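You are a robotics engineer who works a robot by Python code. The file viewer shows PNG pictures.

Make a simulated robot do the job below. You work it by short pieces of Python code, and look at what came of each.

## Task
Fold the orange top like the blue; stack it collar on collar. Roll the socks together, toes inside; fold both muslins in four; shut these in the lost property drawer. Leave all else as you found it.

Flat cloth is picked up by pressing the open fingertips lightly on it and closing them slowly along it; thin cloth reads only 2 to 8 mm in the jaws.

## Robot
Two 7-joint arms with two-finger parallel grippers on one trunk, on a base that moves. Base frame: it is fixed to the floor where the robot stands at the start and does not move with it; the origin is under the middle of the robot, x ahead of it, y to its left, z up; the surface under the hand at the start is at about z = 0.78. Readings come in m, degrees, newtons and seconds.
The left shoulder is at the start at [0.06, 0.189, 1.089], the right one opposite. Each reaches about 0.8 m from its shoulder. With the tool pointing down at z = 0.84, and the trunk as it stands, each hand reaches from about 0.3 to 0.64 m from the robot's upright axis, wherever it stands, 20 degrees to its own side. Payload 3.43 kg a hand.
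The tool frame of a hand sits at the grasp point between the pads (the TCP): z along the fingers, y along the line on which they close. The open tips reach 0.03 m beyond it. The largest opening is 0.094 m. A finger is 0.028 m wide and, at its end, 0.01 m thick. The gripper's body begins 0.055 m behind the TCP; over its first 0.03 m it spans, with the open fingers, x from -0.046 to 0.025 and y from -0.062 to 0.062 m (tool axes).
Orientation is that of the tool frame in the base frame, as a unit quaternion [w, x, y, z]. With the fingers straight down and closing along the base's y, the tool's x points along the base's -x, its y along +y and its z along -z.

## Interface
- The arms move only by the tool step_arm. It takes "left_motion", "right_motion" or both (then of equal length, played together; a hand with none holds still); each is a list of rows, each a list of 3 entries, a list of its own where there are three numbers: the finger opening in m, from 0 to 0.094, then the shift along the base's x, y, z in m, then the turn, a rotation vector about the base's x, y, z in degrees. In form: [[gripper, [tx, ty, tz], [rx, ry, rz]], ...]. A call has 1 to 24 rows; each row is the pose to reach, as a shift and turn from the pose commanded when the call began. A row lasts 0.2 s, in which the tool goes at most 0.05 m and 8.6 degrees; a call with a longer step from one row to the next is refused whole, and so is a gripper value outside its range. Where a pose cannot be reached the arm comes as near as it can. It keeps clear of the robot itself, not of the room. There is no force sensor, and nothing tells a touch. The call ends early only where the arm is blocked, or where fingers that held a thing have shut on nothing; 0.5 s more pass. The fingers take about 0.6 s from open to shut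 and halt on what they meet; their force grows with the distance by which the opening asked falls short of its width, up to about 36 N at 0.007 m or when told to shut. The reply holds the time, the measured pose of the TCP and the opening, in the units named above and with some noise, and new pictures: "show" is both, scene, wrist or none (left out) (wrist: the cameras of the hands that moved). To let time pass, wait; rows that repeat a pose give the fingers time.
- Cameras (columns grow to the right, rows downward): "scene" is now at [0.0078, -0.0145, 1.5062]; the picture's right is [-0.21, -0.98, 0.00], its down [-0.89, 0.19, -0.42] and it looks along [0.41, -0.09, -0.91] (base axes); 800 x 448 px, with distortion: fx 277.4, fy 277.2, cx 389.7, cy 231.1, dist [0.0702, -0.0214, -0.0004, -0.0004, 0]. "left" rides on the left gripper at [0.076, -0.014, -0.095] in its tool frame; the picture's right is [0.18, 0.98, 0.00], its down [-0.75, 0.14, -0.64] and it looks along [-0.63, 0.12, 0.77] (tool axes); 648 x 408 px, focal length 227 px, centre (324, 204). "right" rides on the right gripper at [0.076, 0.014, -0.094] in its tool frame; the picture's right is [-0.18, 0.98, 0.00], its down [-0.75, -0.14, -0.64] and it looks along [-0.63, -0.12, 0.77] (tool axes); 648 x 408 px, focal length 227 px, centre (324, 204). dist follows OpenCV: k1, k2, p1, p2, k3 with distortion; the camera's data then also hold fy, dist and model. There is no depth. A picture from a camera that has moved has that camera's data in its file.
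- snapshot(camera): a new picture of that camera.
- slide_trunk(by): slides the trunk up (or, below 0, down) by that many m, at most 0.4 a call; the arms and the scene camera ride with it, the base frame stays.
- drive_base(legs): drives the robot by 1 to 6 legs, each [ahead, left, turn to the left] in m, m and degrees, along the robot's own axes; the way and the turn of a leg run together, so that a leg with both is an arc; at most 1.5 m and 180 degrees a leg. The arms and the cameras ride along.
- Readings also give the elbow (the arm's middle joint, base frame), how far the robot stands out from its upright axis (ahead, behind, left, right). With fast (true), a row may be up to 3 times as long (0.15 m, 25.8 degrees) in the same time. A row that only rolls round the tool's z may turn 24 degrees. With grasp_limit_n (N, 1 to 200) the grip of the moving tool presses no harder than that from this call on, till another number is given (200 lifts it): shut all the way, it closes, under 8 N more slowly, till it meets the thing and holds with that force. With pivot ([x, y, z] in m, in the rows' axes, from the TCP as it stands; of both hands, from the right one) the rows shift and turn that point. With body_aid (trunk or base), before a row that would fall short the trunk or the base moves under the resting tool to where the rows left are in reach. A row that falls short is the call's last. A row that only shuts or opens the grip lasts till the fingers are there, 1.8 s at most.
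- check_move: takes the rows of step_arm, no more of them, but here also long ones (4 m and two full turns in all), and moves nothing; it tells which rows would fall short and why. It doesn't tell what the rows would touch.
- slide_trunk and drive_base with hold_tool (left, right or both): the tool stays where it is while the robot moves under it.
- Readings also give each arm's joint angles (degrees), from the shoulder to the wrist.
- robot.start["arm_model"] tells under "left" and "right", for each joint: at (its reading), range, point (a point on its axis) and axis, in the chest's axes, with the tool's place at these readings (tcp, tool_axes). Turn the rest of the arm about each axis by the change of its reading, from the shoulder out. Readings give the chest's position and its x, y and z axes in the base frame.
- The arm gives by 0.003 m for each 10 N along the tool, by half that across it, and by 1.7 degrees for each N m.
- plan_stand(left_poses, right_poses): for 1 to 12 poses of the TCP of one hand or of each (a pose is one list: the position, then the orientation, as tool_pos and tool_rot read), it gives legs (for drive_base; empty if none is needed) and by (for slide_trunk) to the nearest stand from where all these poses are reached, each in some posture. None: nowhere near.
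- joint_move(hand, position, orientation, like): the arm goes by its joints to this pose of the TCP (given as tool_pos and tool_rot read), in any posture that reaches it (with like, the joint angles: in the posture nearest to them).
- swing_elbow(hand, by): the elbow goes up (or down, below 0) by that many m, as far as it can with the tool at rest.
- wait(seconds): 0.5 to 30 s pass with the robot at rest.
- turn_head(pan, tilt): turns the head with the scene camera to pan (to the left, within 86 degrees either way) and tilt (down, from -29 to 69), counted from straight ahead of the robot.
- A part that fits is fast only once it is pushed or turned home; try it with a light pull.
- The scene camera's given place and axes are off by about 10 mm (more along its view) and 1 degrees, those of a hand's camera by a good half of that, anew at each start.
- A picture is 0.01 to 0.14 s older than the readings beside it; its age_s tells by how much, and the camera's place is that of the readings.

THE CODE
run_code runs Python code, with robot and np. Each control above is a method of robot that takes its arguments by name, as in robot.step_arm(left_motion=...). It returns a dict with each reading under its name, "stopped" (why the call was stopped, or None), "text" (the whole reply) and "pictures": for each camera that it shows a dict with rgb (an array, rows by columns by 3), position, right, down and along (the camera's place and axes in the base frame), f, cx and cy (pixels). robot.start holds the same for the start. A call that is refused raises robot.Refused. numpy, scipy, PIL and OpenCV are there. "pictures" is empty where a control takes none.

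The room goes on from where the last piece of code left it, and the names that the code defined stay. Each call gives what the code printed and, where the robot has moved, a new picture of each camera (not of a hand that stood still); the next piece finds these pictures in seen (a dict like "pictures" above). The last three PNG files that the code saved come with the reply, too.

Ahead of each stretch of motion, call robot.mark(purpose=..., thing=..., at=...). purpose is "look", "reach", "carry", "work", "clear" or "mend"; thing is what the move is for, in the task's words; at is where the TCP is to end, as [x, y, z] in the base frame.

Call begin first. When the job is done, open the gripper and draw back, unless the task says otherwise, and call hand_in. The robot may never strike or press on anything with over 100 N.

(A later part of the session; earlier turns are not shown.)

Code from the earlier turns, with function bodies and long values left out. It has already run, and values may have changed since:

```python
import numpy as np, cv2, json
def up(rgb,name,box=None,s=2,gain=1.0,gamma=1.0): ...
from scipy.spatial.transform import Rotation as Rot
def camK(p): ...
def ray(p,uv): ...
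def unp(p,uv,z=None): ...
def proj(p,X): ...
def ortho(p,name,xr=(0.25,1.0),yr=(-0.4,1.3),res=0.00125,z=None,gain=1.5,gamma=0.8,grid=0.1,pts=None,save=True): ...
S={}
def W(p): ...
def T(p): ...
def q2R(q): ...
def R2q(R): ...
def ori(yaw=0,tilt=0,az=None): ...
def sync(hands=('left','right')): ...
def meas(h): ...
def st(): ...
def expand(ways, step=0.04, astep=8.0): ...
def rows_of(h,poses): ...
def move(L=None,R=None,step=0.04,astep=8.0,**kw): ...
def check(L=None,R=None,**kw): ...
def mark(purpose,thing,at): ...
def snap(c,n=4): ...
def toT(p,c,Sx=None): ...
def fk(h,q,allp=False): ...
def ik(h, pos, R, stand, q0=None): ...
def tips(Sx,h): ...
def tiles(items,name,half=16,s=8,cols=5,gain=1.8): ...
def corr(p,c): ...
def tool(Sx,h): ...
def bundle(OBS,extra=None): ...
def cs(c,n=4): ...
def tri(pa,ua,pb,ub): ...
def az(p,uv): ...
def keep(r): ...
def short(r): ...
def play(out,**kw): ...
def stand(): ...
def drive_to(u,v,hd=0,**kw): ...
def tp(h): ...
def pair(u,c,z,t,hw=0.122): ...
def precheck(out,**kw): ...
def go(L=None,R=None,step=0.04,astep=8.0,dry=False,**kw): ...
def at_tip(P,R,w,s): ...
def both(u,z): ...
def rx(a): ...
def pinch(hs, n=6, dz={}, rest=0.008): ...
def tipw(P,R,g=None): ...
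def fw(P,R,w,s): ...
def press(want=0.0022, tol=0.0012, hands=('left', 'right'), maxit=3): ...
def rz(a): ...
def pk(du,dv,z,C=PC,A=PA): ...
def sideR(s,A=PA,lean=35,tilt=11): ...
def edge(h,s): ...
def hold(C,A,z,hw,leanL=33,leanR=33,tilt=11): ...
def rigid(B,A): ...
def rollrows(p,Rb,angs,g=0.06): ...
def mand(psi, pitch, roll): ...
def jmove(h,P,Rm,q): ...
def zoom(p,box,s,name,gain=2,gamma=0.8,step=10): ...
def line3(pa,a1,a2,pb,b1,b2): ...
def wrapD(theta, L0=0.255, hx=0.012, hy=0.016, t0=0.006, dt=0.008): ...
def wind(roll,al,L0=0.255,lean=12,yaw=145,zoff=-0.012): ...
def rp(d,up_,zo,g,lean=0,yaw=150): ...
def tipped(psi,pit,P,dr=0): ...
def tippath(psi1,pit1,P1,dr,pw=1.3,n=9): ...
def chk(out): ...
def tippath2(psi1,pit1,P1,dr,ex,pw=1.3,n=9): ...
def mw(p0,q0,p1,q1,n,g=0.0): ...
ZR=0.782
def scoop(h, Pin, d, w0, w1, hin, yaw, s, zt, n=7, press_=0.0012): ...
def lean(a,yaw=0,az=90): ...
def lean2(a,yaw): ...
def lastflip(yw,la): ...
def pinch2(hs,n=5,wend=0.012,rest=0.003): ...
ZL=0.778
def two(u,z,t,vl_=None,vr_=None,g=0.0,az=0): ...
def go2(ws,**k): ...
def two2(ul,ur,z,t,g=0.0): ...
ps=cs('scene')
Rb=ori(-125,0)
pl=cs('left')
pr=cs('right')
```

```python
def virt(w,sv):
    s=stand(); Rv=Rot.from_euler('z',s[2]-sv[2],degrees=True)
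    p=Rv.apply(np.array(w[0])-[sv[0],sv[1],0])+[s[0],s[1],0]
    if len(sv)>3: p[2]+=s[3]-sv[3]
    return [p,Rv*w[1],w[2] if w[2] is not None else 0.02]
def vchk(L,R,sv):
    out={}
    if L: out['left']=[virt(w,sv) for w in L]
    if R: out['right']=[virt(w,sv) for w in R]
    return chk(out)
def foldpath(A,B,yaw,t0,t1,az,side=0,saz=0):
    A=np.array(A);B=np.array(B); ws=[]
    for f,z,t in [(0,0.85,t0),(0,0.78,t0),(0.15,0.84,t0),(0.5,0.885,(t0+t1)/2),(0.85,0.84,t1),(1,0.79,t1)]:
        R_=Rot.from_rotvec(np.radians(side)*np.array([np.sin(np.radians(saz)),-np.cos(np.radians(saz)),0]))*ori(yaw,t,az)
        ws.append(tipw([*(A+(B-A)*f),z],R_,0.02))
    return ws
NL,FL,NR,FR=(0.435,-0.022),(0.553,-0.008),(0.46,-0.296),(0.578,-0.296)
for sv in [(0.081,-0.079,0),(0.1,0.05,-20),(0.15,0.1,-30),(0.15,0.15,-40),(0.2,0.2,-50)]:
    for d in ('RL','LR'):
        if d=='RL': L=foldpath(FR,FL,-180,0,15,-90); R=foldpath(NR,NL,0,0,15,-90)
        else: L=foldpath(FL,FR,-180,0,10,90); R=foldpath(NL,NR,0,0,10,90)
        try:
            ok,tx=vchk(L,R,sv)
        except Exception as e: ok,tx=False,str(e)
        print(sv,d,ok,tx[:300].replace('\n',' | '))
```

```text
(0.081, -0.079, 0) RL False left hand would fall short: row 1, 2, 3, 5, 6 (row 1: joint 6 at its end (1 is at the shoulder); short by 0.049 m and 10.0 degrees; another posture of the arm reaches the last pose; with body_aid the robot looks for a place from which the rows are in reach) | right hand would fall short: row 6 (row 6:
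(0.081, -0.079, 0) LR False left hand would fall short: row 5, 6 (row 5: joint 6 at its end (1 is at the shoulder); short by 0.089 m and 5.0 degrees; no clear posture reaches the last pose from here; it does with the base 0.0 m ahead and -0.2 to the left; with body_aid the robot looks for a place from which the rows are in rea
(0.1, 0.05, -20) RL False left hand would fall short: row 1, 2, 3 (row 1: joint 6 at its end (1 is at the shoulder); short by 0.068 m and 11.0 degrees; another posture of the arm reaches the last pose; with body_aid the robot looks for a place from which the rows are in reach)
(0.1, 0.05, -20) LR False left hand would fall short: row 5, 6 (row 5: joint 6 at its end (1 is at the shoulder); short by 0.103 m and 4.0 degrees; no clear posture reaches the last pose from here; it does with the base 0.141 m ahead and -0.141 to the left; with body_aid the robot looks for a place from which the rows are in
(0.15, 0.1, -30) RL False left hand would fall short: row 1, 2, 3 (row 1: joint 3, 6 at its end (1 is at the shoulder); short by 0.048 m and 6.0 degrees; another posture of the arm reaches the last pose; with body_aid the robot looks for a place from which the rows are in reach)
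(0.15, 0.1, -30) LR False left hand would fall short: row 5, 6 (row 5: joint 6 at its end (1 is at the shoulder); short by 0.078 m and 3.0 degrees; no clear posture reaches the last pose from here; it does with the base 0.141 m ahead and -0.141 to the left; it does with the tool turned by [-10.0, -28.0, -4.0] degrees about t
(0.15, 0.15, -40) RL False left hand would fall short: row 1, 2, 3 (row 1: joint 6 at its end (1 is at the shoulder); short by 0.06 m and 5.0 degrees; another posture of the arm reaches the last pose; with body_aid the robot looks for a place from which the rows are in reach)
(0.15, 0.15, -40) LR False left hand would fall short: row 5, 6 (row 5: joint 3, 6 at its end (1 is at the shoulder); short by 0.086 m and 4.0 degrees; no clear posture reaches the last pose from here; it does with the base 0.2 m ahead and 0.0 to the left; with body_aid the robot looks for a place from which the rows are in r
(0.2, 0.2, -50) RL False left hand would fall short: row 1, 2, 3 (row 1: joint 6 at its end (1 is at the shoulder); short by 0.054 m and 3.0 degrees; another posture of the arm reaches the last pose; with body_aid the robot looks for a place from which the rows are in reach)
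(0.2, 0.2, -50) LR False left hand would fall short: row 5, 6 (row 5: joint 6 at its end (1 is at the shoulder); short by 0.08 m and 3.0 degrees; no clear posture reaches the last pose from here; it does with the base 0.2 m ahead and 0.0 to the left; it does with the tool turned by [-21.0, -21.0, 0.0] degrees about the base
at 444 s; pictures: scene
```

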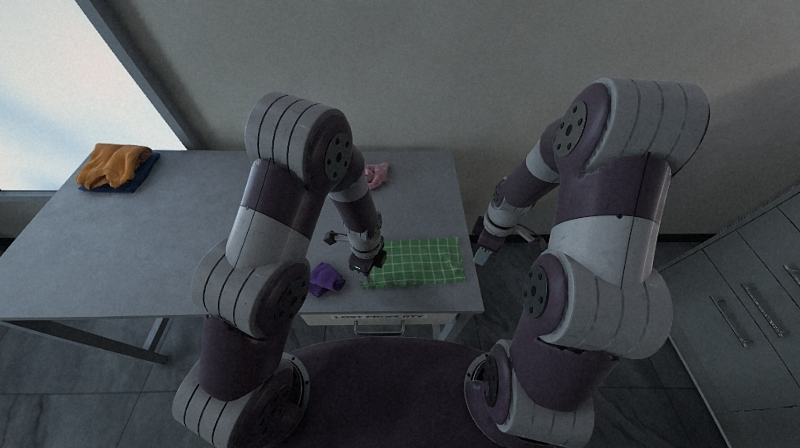

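```python
print(S['stands out'],S['trunk travel left (down, up)'])
for sv in [(0.081,-0.079,0),(0.081,-0.079,15),(0.03,-0.16,10)]:
    for d in ('RL','LR'):
        if d=='RL': R=foldpath(FR,FL,180,0,10,-90); L=foldpath(NR,NL,0,0,10,-90,side=10)
        else: R=foldpath(FL,FR,180,0,10,90); L=foldpath(NL,NR,0,0,10,90,side=10)
        try:
            ok,tx=vchk(L,R,sv)
        except Exception as e: ok,tx=False,str(e)
        print('swap',sv,d,ok,' | '.join(x[:150] for x in tx.split('\n')))
for sv in [(0.12,-0.04,-15),(0.15,0.0,-20),(0.16,0.0,-30),(0.2,0.03,-30),(0.18,0.05,-40),(0.2,0.1,-50)]:
    for d in ('RL','LR'):
        if d=='RL': L=foldpath(FR,FL,-180,0,15,-90); R=foldpath(NR,NL,0,0,15,-90)
        else: L=foldpath(FL,FR,-180,0,5,90); R=foldpath(NL,NR,0,0,5,90)
        try:
            ok,tx=vchk(L,R,sv)
        except Exception as e: ok,tx=False,str(e)
        print(sv,d,ok,' | '.join(x[:150] for x in tx.split('\n')))
```

```text
[0.44, 0.26, 0.28, 0.33] [-0.688, 0.302]
swap (0.081, -0.079, 0) RL False right hand would fall short: row 1, 2, 3 (row 1: joint 7 at its end (1 is at the shoulder); short by 0.008 m and 9.0 degrees; no clear posture reaches
swap (0.081, -0.079, 0) LR False left hand would fall short: row 5, 6 (row 5: the arm would meet the other arm; short by 0.095 m and 5.0 degrees; no clear posture reaches the last pos | right hand would fall short: row 5, 6 (row 5: the arm would meet the other arm; short by 0.099 m and 5.0 degrees; another posture of the arm reaches t
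swap (0.081, -0.079, 15) RL False left hand would fall short: row 1 (row 1: the arm would meet the other arm; short by 0.028 m and 8.0 degrees; another posture of the arm reaches the l | right hand would fall short: row 1, 2, 3 (row 1: joint 7 at its end (1 is at the shoulder); short by 0.012 m and 11.0 degrees; another posture of the 
swap (0.081, -0.079, 15) LR False left hand would fall short: row 5, 6 (row 5: the arm would meet the other arm; short by 0.085 m and 5.0 degrees; another posture of the arm reaches th | right hand would fall short: row 5, 6 (row 5: joint 3, 6, 7 at its end (1 is at the shoulder); short by 0.11 m and 6.0 degrees; another posture of the
swap (0.03, -0.16, 10) RL False right hand would fall short: row 5, 6 (row 5: joint 6 at its end (1 is at the shoulder); short by 0.024 m and 1.0 degrees; no clear posture reaches th
swap (0.03, -0.16, 10) LR False left hand would fall short: row 5, 6 (row 5: the arm would meet the other arm; short by 0.024 m and 1.0 degrees; no clear posture reaches the last pos | right hand would fall short: row 5, 6 (row 5: joint 6, 7 at its end (1 is at the shoulder); short by 0.049 m and 3.0 degrees; another posture of the a
(0.12, -0.04, -15) RL False left hand would fall short: row 5, 6 (row 5: joint 3, 7 at its end (1 is at the shoulder); short by 0.012 m and 1.0 degrees; another posture of the ar
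(0.12, -0.04, -15) LR False left hand would fall short: row 6 (row 6: joint 6 at its end (1 is at the shoulder); short by 0.034 m and 0.0 degrees; no clear posture reaches the la
(0.15, 0.0, -20) RL False left hand would fall short: row 6 (row 6: joint 3, 7 at its end (1 is at the shoulder); short by 0.057 m and 1.0 degrees; another posture of the arm r
(0.15, 0.0, -20) LR False left hand would fall short: row 6 (row 6: joint 6 at its end (1 is at the shoulder); short by 0.031 m and 0.0 degrees; no clear posture reaches the la
(0.16, 0.0, -30) RL False left hand would fall short: row 5, 6 (row 5: joint 2, 7 at its end (1 is at the shoulder); short by 0.017 m and 1.0 degrees; another posture of the ar | right hand would fall short: row 5, 6 (row 5: the arm would meet the robot's body; short by 0.015 m and 1.0 degrees; the last pose is in reach with th
(0.16, 0.0, -30) LR False right hand would fall short: row 1, 2, 3 (row 1: the arm would meet the robot's body; short by 0.037 m and 3.0 degrees; another posture of the arm rea
(0.2, 0.03, -30) RL False left hand would fall short: row 5, 6 (row 5: joint 2, 7 at its end (1 is at the shoulder); short by 0.006 m and 1.0 degrees; another posture of the ar | right hand would fall short: row 5, 6 (row 5: the arm would meet the robot's body; short by 0.049 m and 4.0 degrees; no clear posture reaches the last
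(0.2, 0.03, -30) LR False right hand would fall short: row 1, 2, 3 (row 1: the arm would meet the robot's body; short by 0.071 m and 6.0 degrees; another posture of the arm rea
(0.18, 0.05, -40) RL False left hand would fall short: row 5, 6 (row 5: joint 2, 7 at its end (1 is at the shoulder); short by 0.011 m and 1.0 degrees; another posture of the ar | right hand would fall short: row 5, 6 (row 5: the arm would meet the robot's body; short by 0.015 m and 1.0 degrees; no clear posture reaches the last
(0.18, 0.05, -40) LR False right hand would fall short: row 1, 2, 3 (row 1: the arm would meet the robot's body; short by 0.041 m and 2.0 degrees; another posture of the arm rea
(0.2, 0.1, -50) RL False left hand would fall short: row 5, 6 (row 5: joint 2, 7 at its end (1 is at the shoulder); short by 0.006 m and 1.0 degrees; another posture of the ar | right hand would fall short: row 6 (row 6: the arm would meet the robot's body; short by 0.065 m and 0.0 degrees; no clear posture reaches the last po
(0.2, 0.1, -50) LR False right hand would fall short: row 1, 2 (row 1: the arm would meet the robot's body; short by 0.015 m and 0.0 degrees; another posture of the arm reache
at 444 s; pictures: scene
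```

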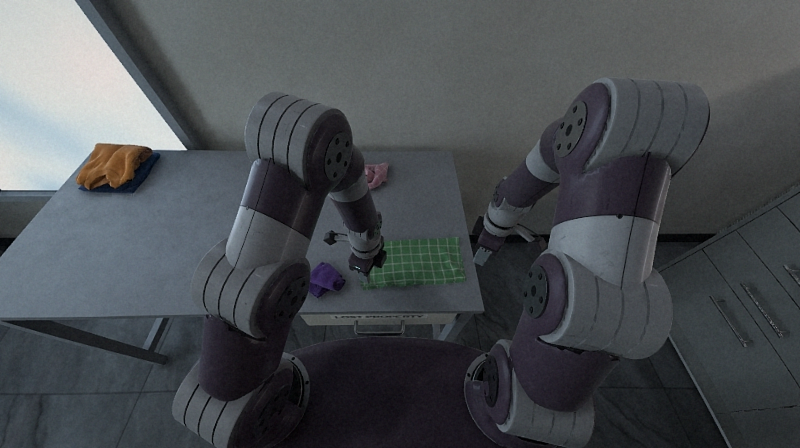

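```python
sv=tuple(stand()[:3])
for side in (0,4,8):
  for yr_ in (155,165):
    for t1 in (10,20):
        R=foldpath((0.578,-0.298),(0.555,0.01),yr_,4,t1,-90); L=foldpath((0.457,-0.30),(0.432,-0.005),0,4,t1,-90,side=side)
        ok,tx=vchk(L,R,sv)
        print(side,yr_,t1,ok,' | '.join(x[:130] for x in tx.split('\n')))
```

```text
0 155 10 True every row is in reach
0 155 20 False right hand would fall short: row 5, 6 (row 5: joint 6 at its end (1 is at the shoulder); short by 0.027 m and 2.0 degrees; no clea
0 165 10 True every row is in reach
0 165 20 False right hand would fall short: row 5, 6 (row 5: joint 6 at its end (1 is at the shoulder); short by 0.027 m and 2.0 degrees; no clea
4 155 10 True every row is in reach
4 155 20 False right hand would fall short: row 5, 6 (row 5: joint 6 at its end (1 is at the shoulder); short by 0.027 m and 2.0 degrees; no clea
4 165 10 True every row is in reach
4 165 20 False right hand would fall short: row 5, 6 (row 5: joint 6 at its end (1 is at the shoulder); short by 0.027 m and 2.0 degrees; no clea
8 155 10 True every row is in reach
8 155 20 False right hand would fall short: row 5, 6 (row 5: joint 6 at its end (1 is at the shoulder); short by 0.027 m and 2.0 degrees; no clea
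8 165 10 True every row is in reach
8 165 20 False right hand would fall short: row 5, 6 (row 5: joint 6 at its end (1 is at the shoulder); short by 0.027 m and 2.0 degrees; no clea
at 444 s; pictures: scene
```

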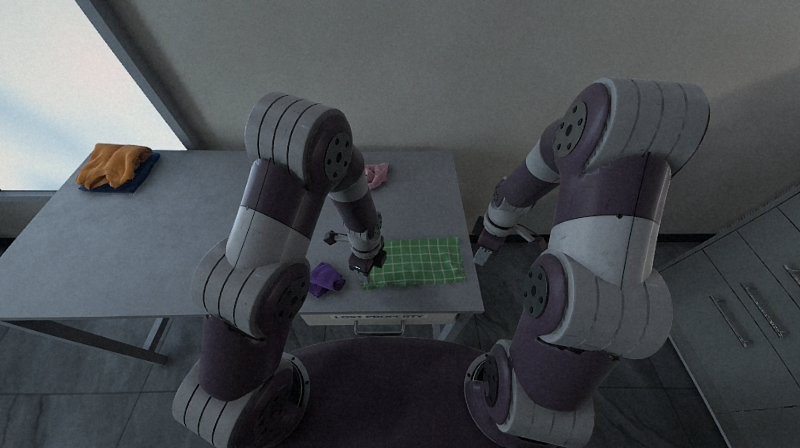

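```python
mark('reach','green muslin',(0.457,-0.30,0.84))
L=[((0.42,-0.15,0.87),ori(-60,0),0.035),((0.455,-0.302,0.845),lean(3,0),0.032)]
R=[((0.56,-0.33,0.89),ori(120,0),0.035),((0.578,-0.302,0.85),lean(2,162),0.032)]
go(L=L,R=R,step=0.04)
st()
pl=cs('left'); pr=cs('right')
a=ortho(pl,'lo.png',xr=(0.40,0.62),yr=(-0.37,-0.2),res=0.0003,z=ZL,grid=0.02)
b=ortho(pr,'ro.png',xr=(0.42,0.64),yr=(-0.37,-0.2),res=0.0003,z=ZR,grid=0.02)
```

```text
left T [ 0.4541 -0.3025  0.8451] err [-0.9 -0.5  0.1] z [-0.    0.05 -1.  ] y [0.   1.   0.05] w 0.0335 [-53.4, 70.2, -8.5, 72.4, -2.4, 48.4, 55.1]
right T [ 0.5785 -0.3021  0.8501] err [ 0.5 -0.1  0.1] z [-0.    0.04 -1.  ] y [-0.31 -0.95 -0.03] w 0.0313 [5.1, 47.3, 12.9, 89.5, 4.1, 30.7, -170.7]
baseT [ 0.081 -0.079] -0.2 chest z 1.1154 head [0.0, 55.0] t 447.7
at 448 s; pictures: scene, right, left, lo.png, ro.png
```

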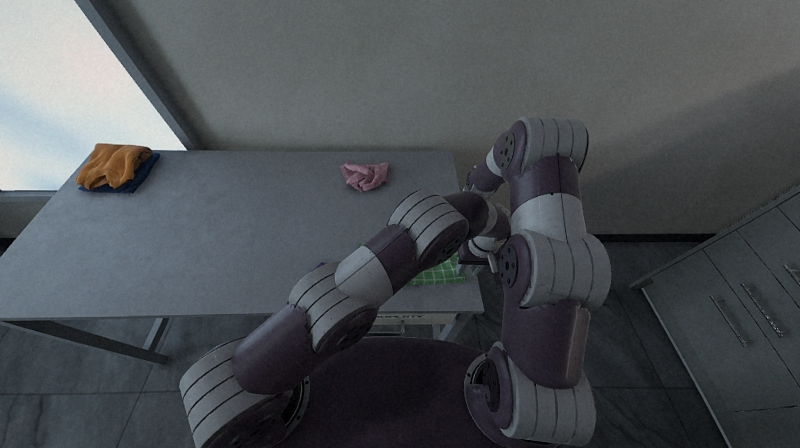

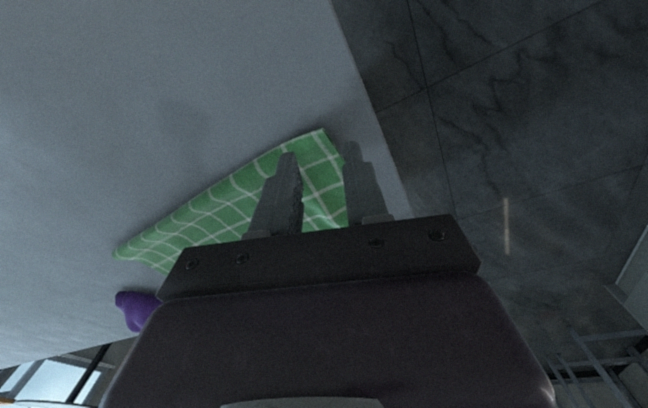

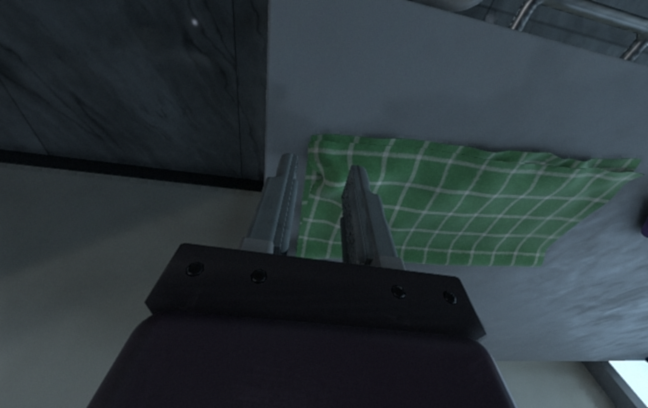

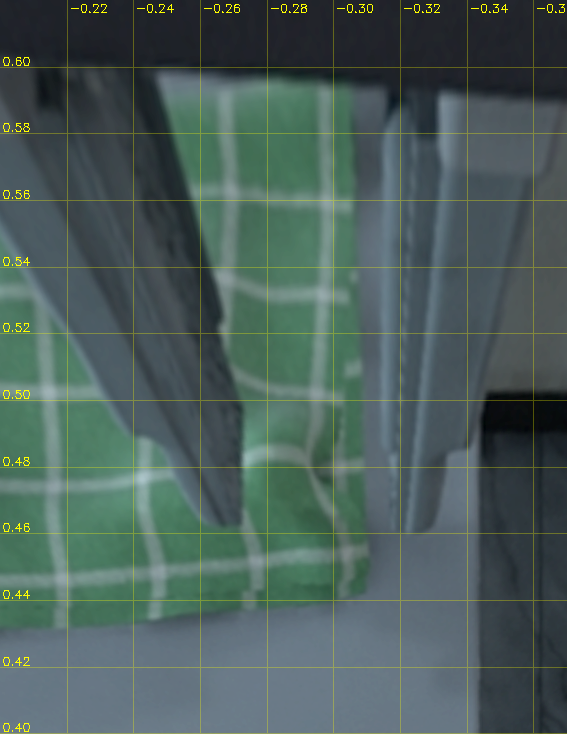

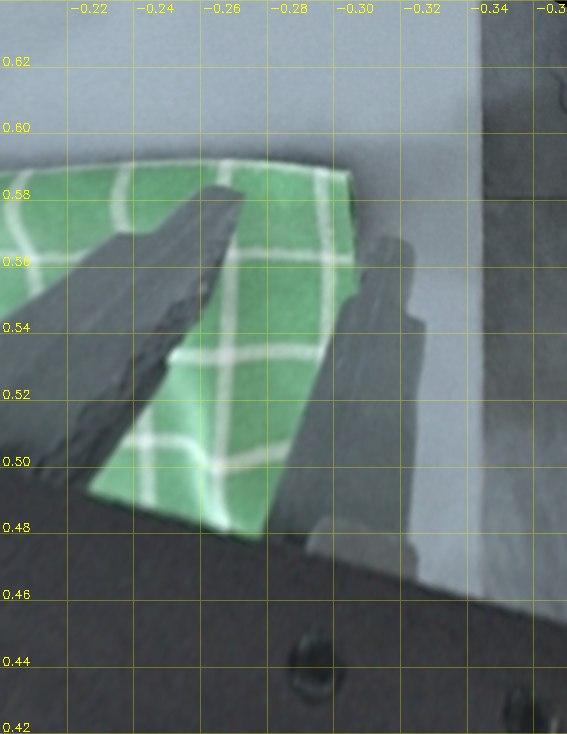

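```python
mark('reach','green muslin',(0.457,-0.302,0.808))
go(L=[tipw((0.457,-0.3005,0.790),lean(3,0),0.026),tipw((0.457,-0.3005,0.7775),lean(3,0),0.026)],
   R=[tipw((0.576,-0.300,0.794),lean(2.5,162),0.028),tipw((0.576,-0.300,0.7815),lean(2.5,162),0.028)],step=0.02)
press(0.0022,0.0012)
st()
pl=cs('left'); pr=cs('right')
up(pl['rgb'],'l.png',(224,100,424,260),5,1.6,0.8)
up(pr['rgb'],'r.png',(224,100,424,260),5,1.6,0.8)
```

```text
press {'left': (np.float64(0.8082), np.float64(2.1)), 'right': (np.float64(0.8135), np.float64(2.0))}
left T [ 0.4561 -0.3023  0.8082] err [-0.9 -0.3  2.1] z [-0.    0.06 -1.  ] y [0.   1.   0.06] w 0.0251 [-53.2, 75.2, -7.4, 68.4, -2.5, 46.4, 55.0]
right T [ 0.576  -0.3019  0.8135] err [-0.  -0.6  2. ] z [ 0.    0.04 -1.  ] y [-0.31 -0.95 -0.04] w 0.0286 [5.4, 51.8, 14.6, 87.2, 5.7, 26.5, -172.5]
baseT [ 0.081 -0.079] -0.2 chest z 1.1156 head [0.0, 55.0] t 448.9
at 449 s; pictures: scene, right, left, l.png, r.png
```

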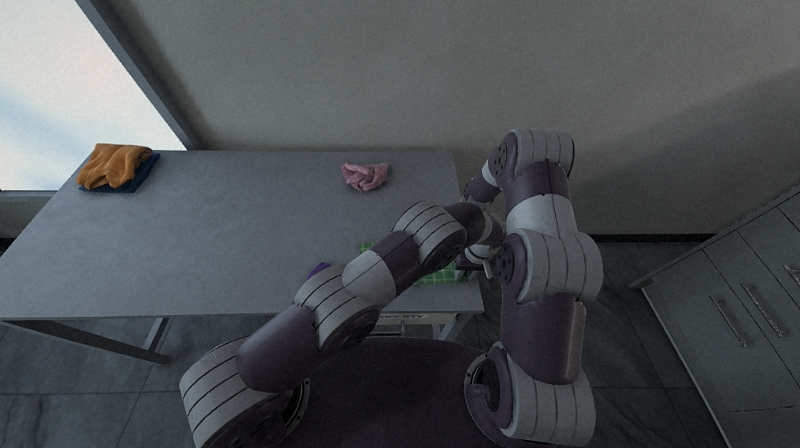

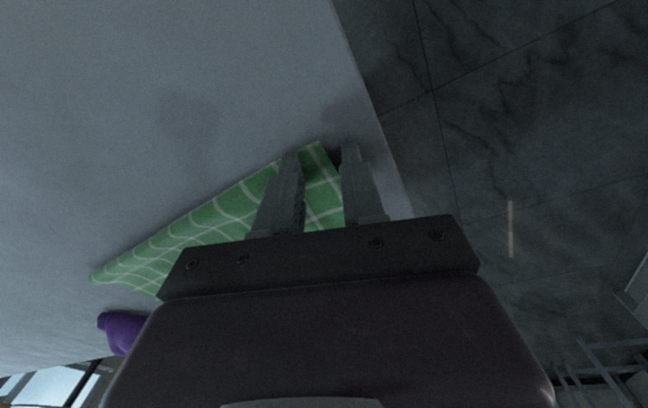

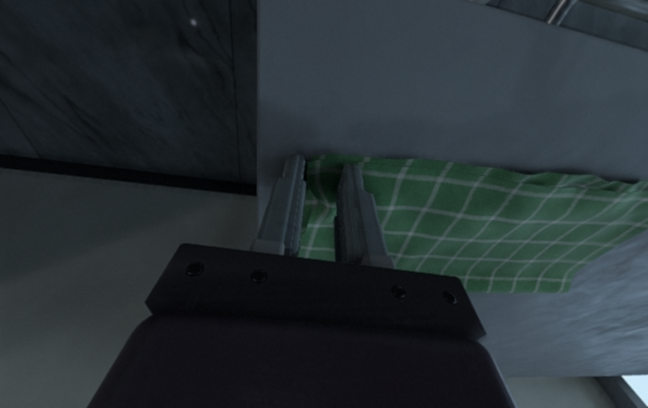

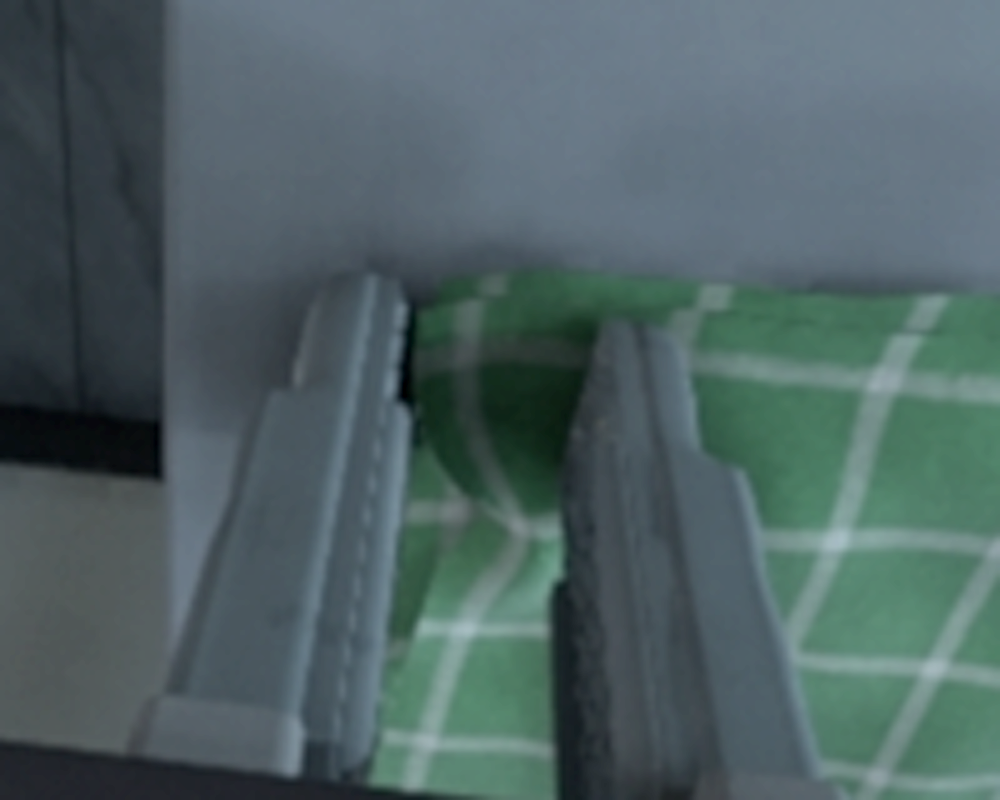

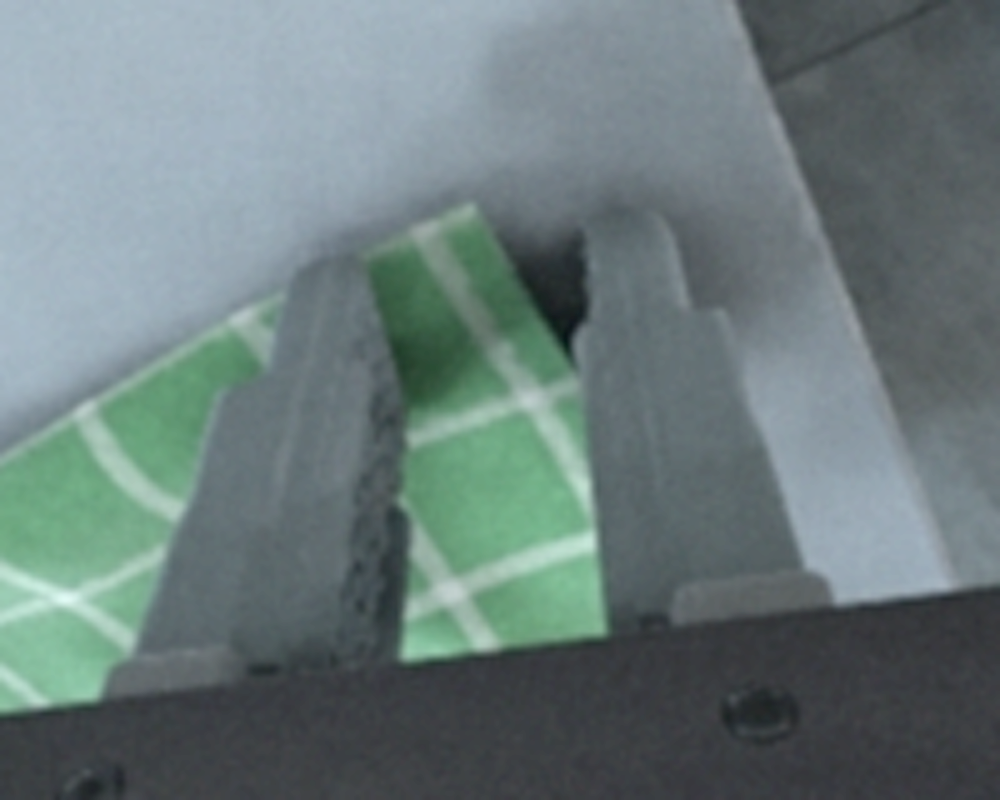

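```python
pinch2({'left':1,'right':-1},5)
print(S['left_width'],S['right_width'])
st()
pl=cs('left'); pr=cs('right')
up(pl['rgb'],'l.png',(224,100,424,260),5,1.6,0.8)
up(pr['rgb'],'r.png',(224,100,424,260),5,1.6,0.8)
```

```text
0.0022 0.0016
left T [ 0.4568 -0.2922  0.8084] err [-0.2 -1.6  1.7] z [ 0.    0.05 -1.  ] y [0.   1.   0.05] w 0.0022 [-52.5, 73.1, -6.4, 71.7, -2.8, 44.0, 54.6]
right T [ 0.5798 -0.2906  0.8137] err [-0.1 -1.1  1.7] z [-0.    0.04 -1.  ] y [-0.3  -0.95 -0.04] w 0.0016 [3.8, 52.2, 14.3, 86.3, 5.5, 27.5, -171.1]
baseT [ 0.081 -0.079] -0.2 chest z 1.1154 head [0.0, 55.0] t 450.5
at 450 s; pictures: scene, right, left, l.png, r.png
```

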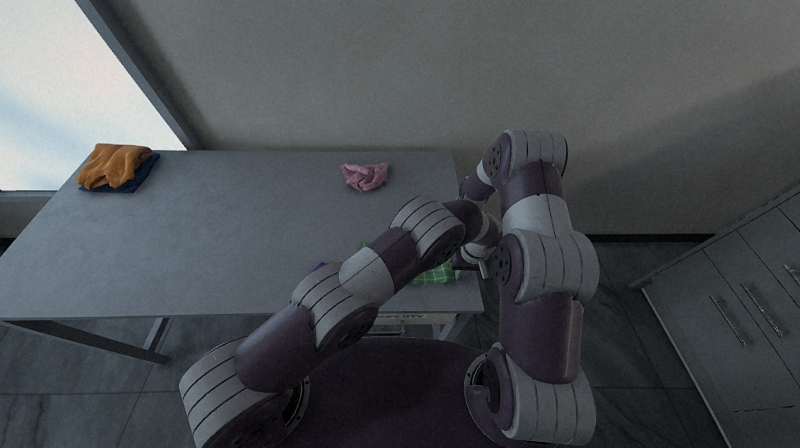

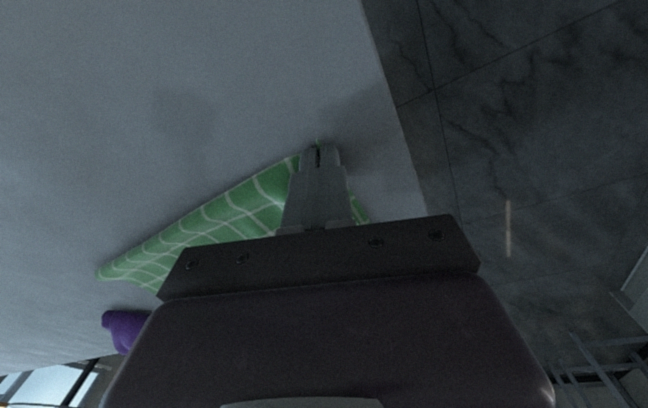

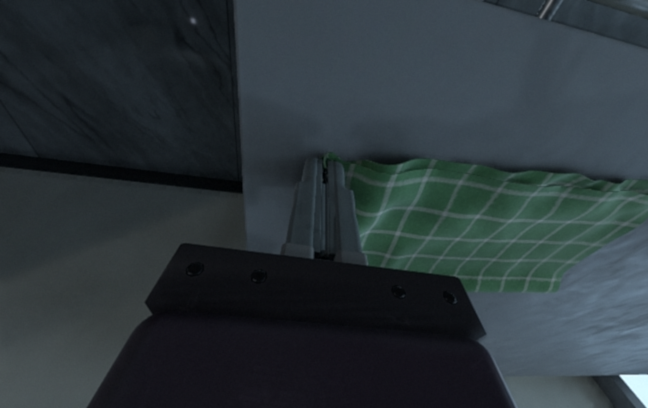

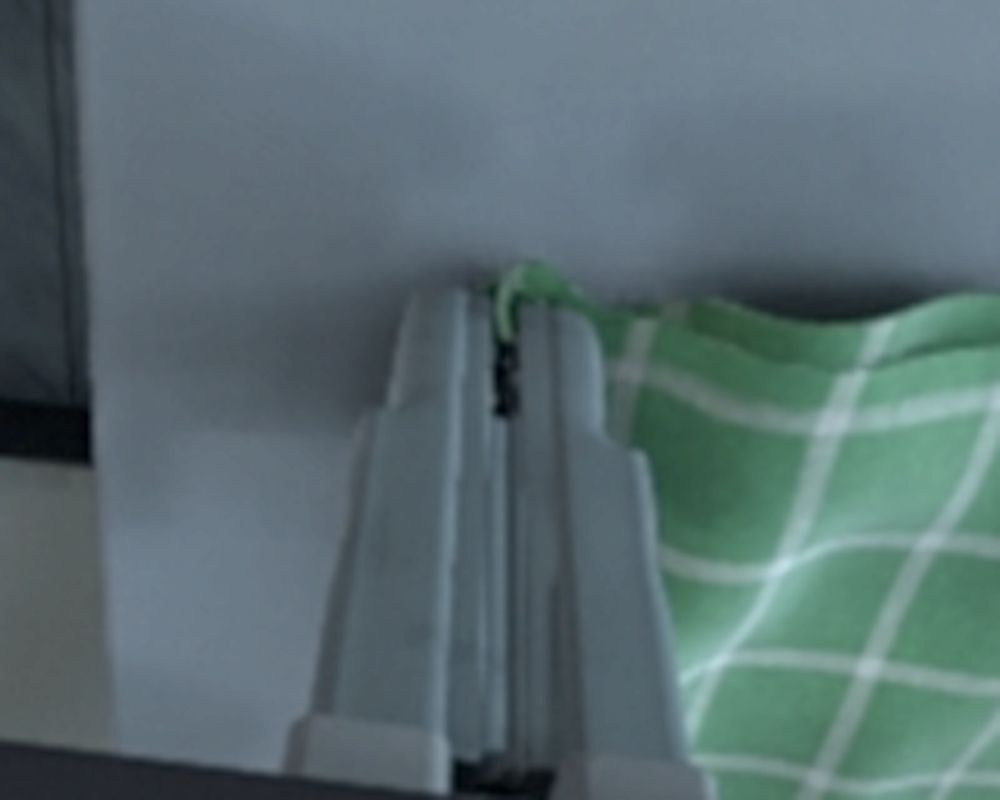

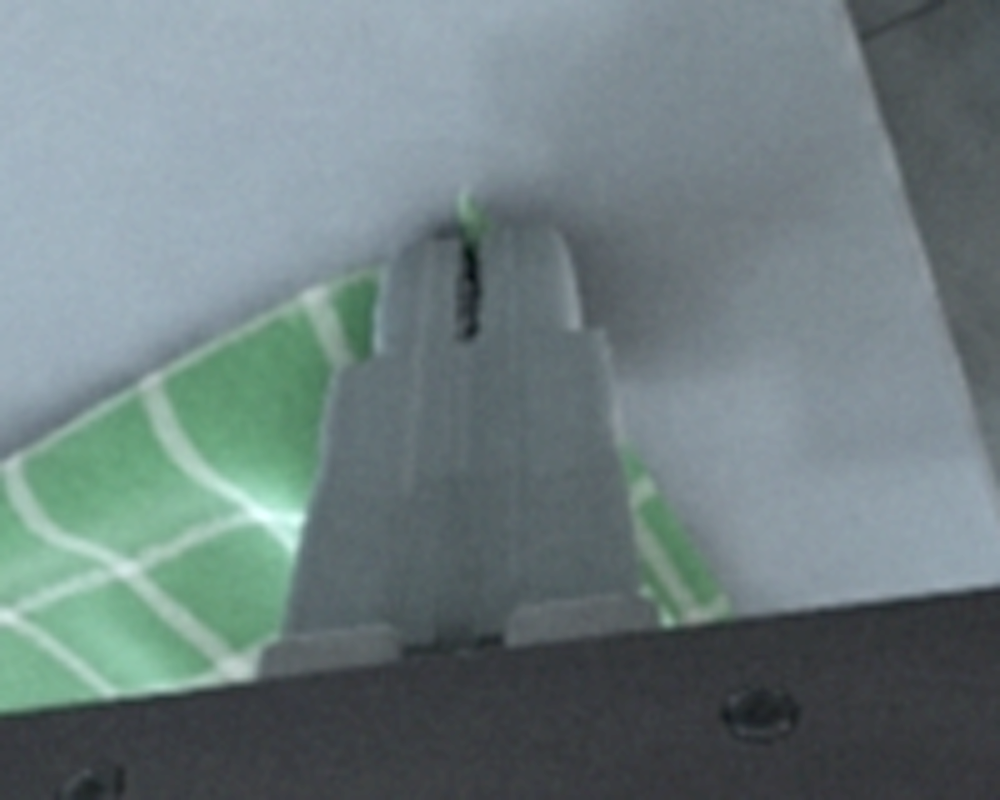

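```python
mark('work','green muslin',(0.43,-0.02,0.82))
A0=np.array([0.457,-0.289]); A1=np.array([0.430,-0.022]); B0=np.array([0.580,-0.288]); B1=np.array([0.554,-0.008])
def fp(f,dz,t,yl=0,yr=162):
    return tipw([*(A0+(A1-A0)*f),ZL+dz],lean(t,yl),0.0),tipw([*(B0+(B1-B0)*f),ZR+dz],lean(t,yr),0.0)
ws=[fp(0.04,0.03,2),fp(0.2,0.07,0,yr=166),fp(0.5,0.095,-4,yr=174),fp(0.7,0.08,-7,yl=3,yr=180)]
go2(ws,step=0.025)
st()
pl=cs('left'); pr=cs('right')
up(pl['rgb'],'l.png',(124,50,524,330),3,1.6,0.8)
up(pr['rgb'],'r.png',(124,50,524,330),3,1.6,0.8)
```

```text
left T [ 0.4374 -0.0973  0.8879] err [-0.7  1.2  0.1] z [ 0.   -0.12 -0.99] y [-0.05  0.99 -0.12] w 0.0019 [-31.7, 35.3, 7.8, 118.2, 21.6, 15.7, 14.0]
right T [ 0.5623 -0.0877  0.8924] err [0.5 0.6 0.6] z [-0.   -0.12 -0.99] y [ 0.   -0.99  0.12] w 0.0016 [-26.2, 46.9, 9.8, 83.5, -9.3, 43.2, -147.1]
baseT [ 0.081 -0.079] -0.2 chest z 1.1155 head [0.0, 55.0] t 453.3
at 453 s; pictures: scene, right, left, l.png, r.png
```

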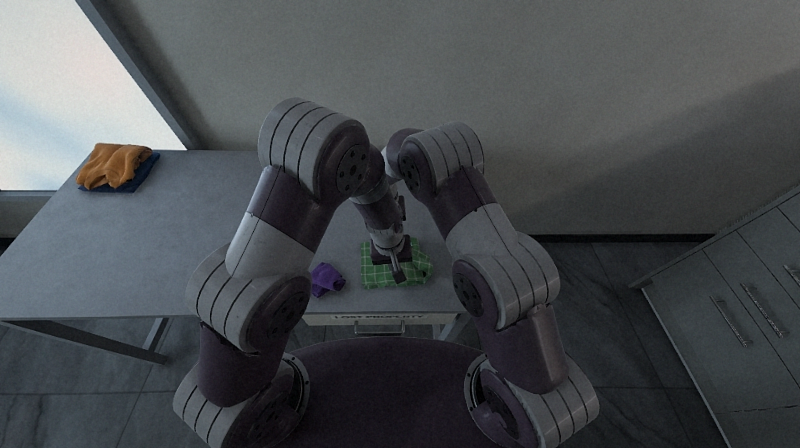

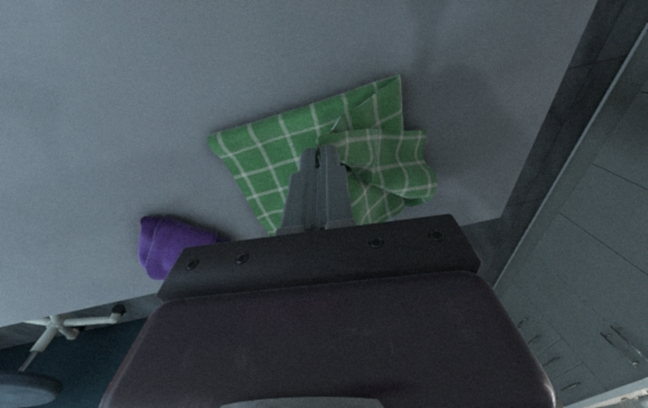

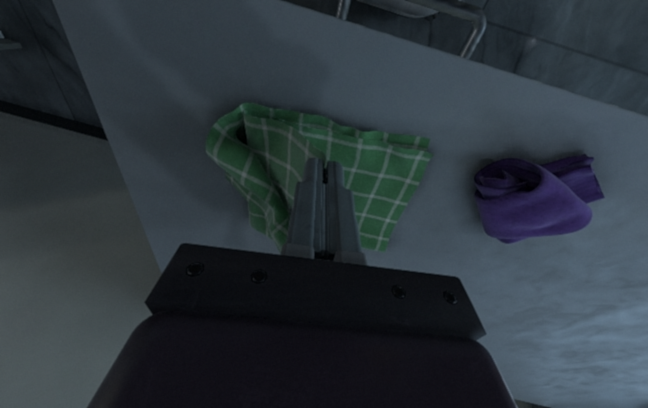

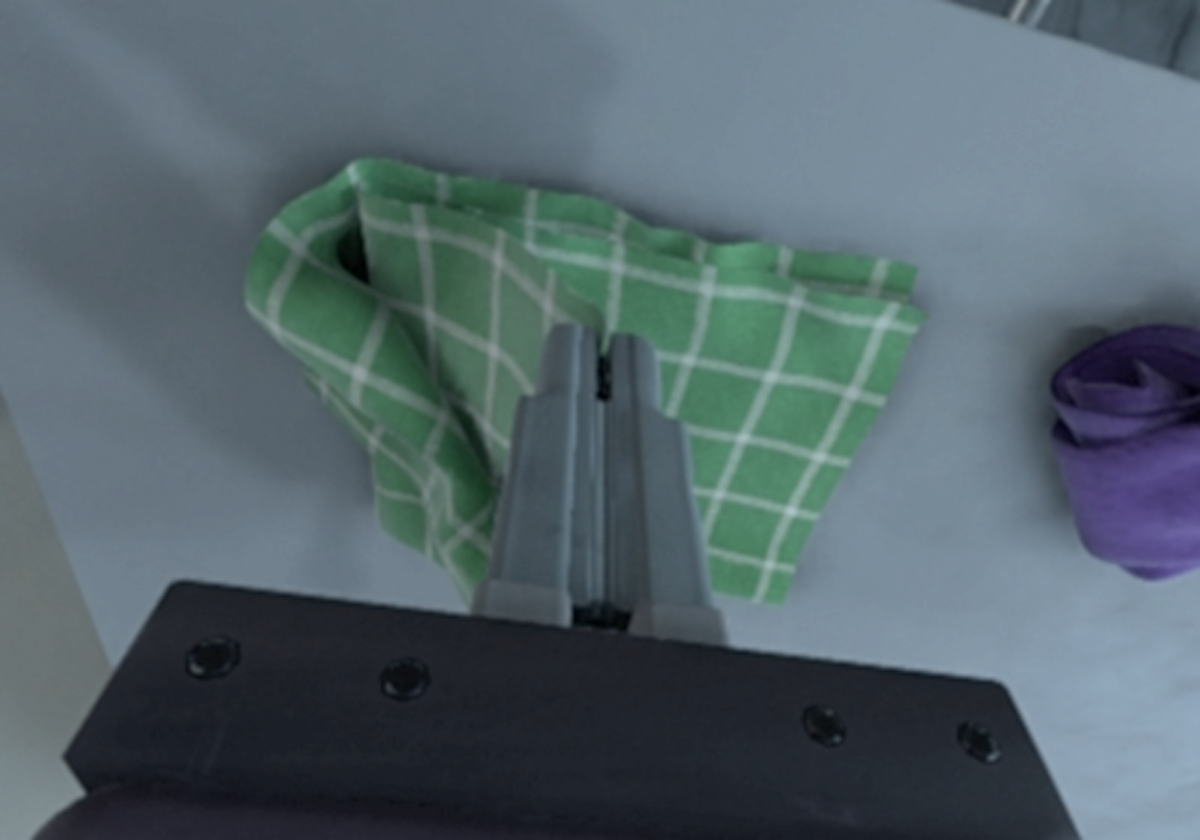

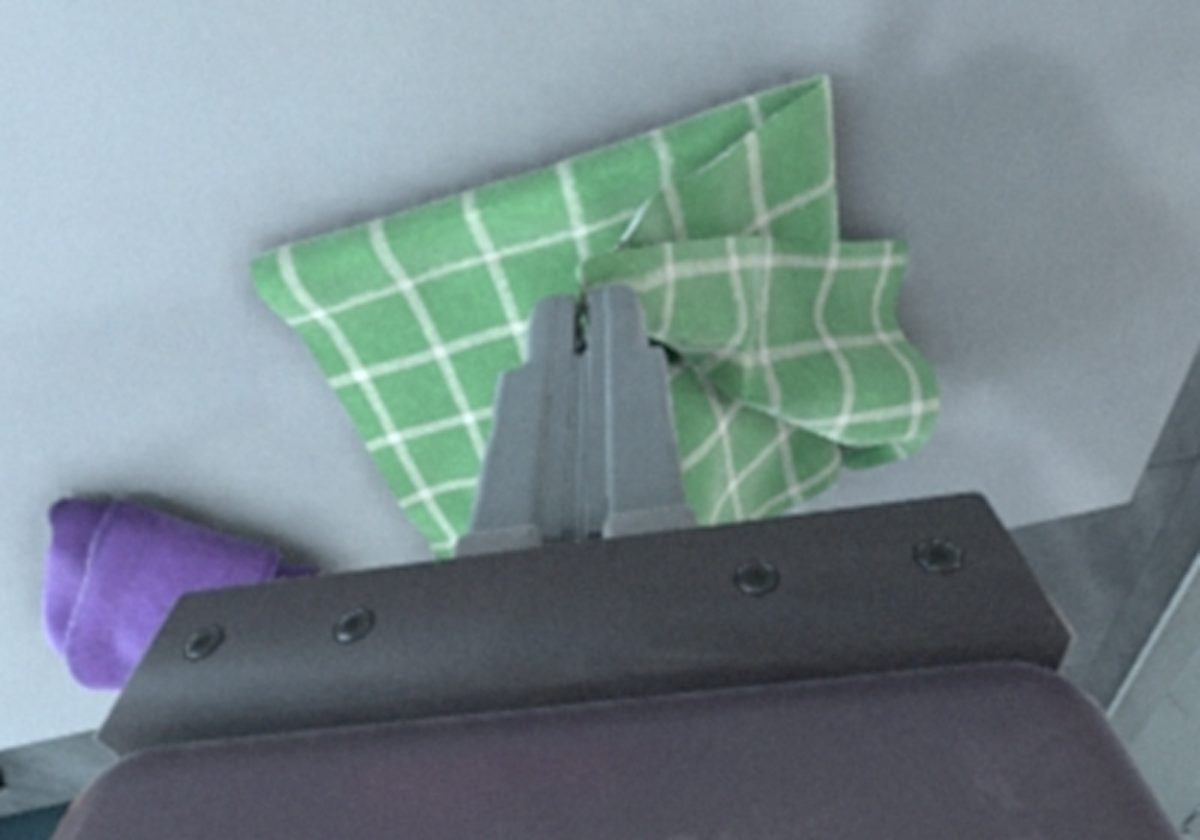

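```python
ps=cs('scene',6)
up(ps['rgb'],'s.png',(330,215,460,305),8,1.8,0.8)
a=ortho(pl,'lo.png',xr=(0.38,0.64),yr=(-0.30,0.05),res=0.0004,z=ZL,grid=0.05)
b=ortho(pr,'ro.png',xr=(0.38,0.64),yr=(-0.30,0.05),res=0.0004,z=ZR,grid=0.05)
```

```text
at 453 s; pictures: s.png, lo.png, ro.png
```

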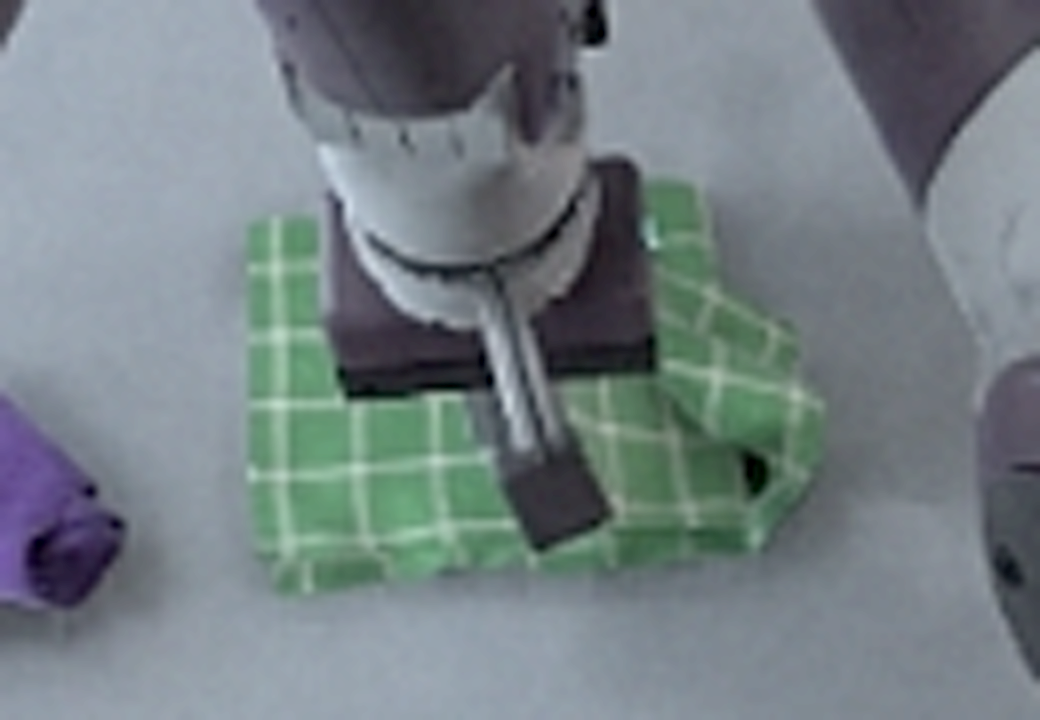

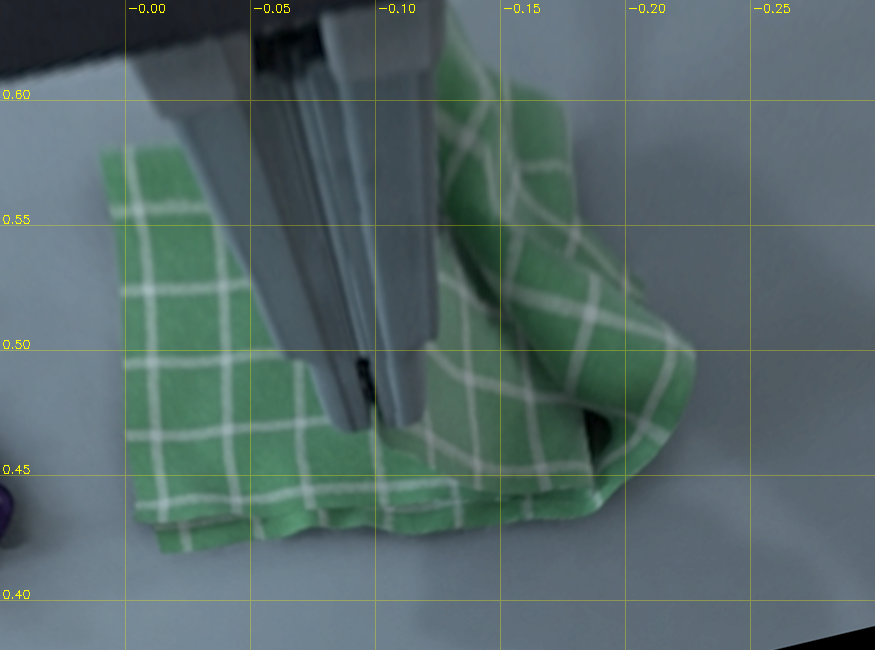

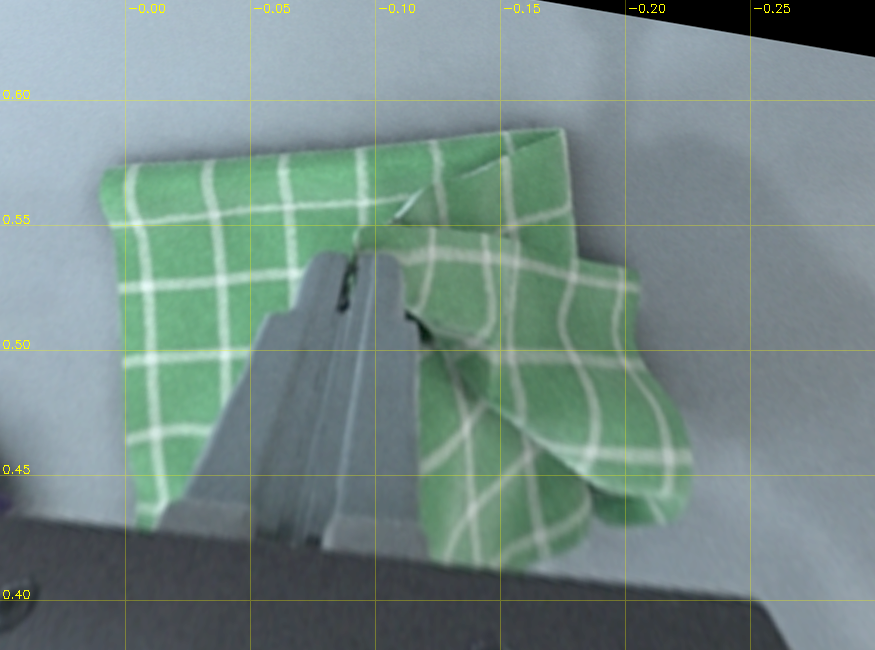

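```python
A1=np.array([0.438,-0.020]); B1=np.array([0.563,-0.007])
ws=[fp(0.85,0.052,-9,yl=5,yr=183),fp(0.96,0.025,-10,yl=5,yr=185),fp(1.0,0.012,-9,yl=5,yr=185)]
go2(ws,step=0.02)
st()
pl=cs('left'); pr=cs('right')
up(pl['rgb'],'l.png',(124,50,524,330),3,1.6,0.8)
up(pr['rgb'],'r.png',(174,50,574,330),3,1.6,0.8)
```

```text
left T [ 0.438  -0.0139  0.8195] err [ 0.   1.5 -0.1] z [-0.   -0.16 -0.99] y [-0.08  0.98 -0.16] w 0.0019 [-17.0, 28.5, 38.5, 104.7, 57.1, 10.4, -34.3]
right T [ 0.5634 -0.001   0.8236] err [ 0.4  1.3 -0. ] z [-0.   -0.16 -0.99] y [ 0.09 -0.98  0.16] w 0.0016 [-35.5, 65.2, 6.3, 64.9, -9.7, 49.3, -142.8]
baseT [ 0.081 -0.079] -0.2 chest z 1.1155 head [0.0, 55.0] t 455.2
at 455 s; pictures: scene, right, left, l.png, r.png
```

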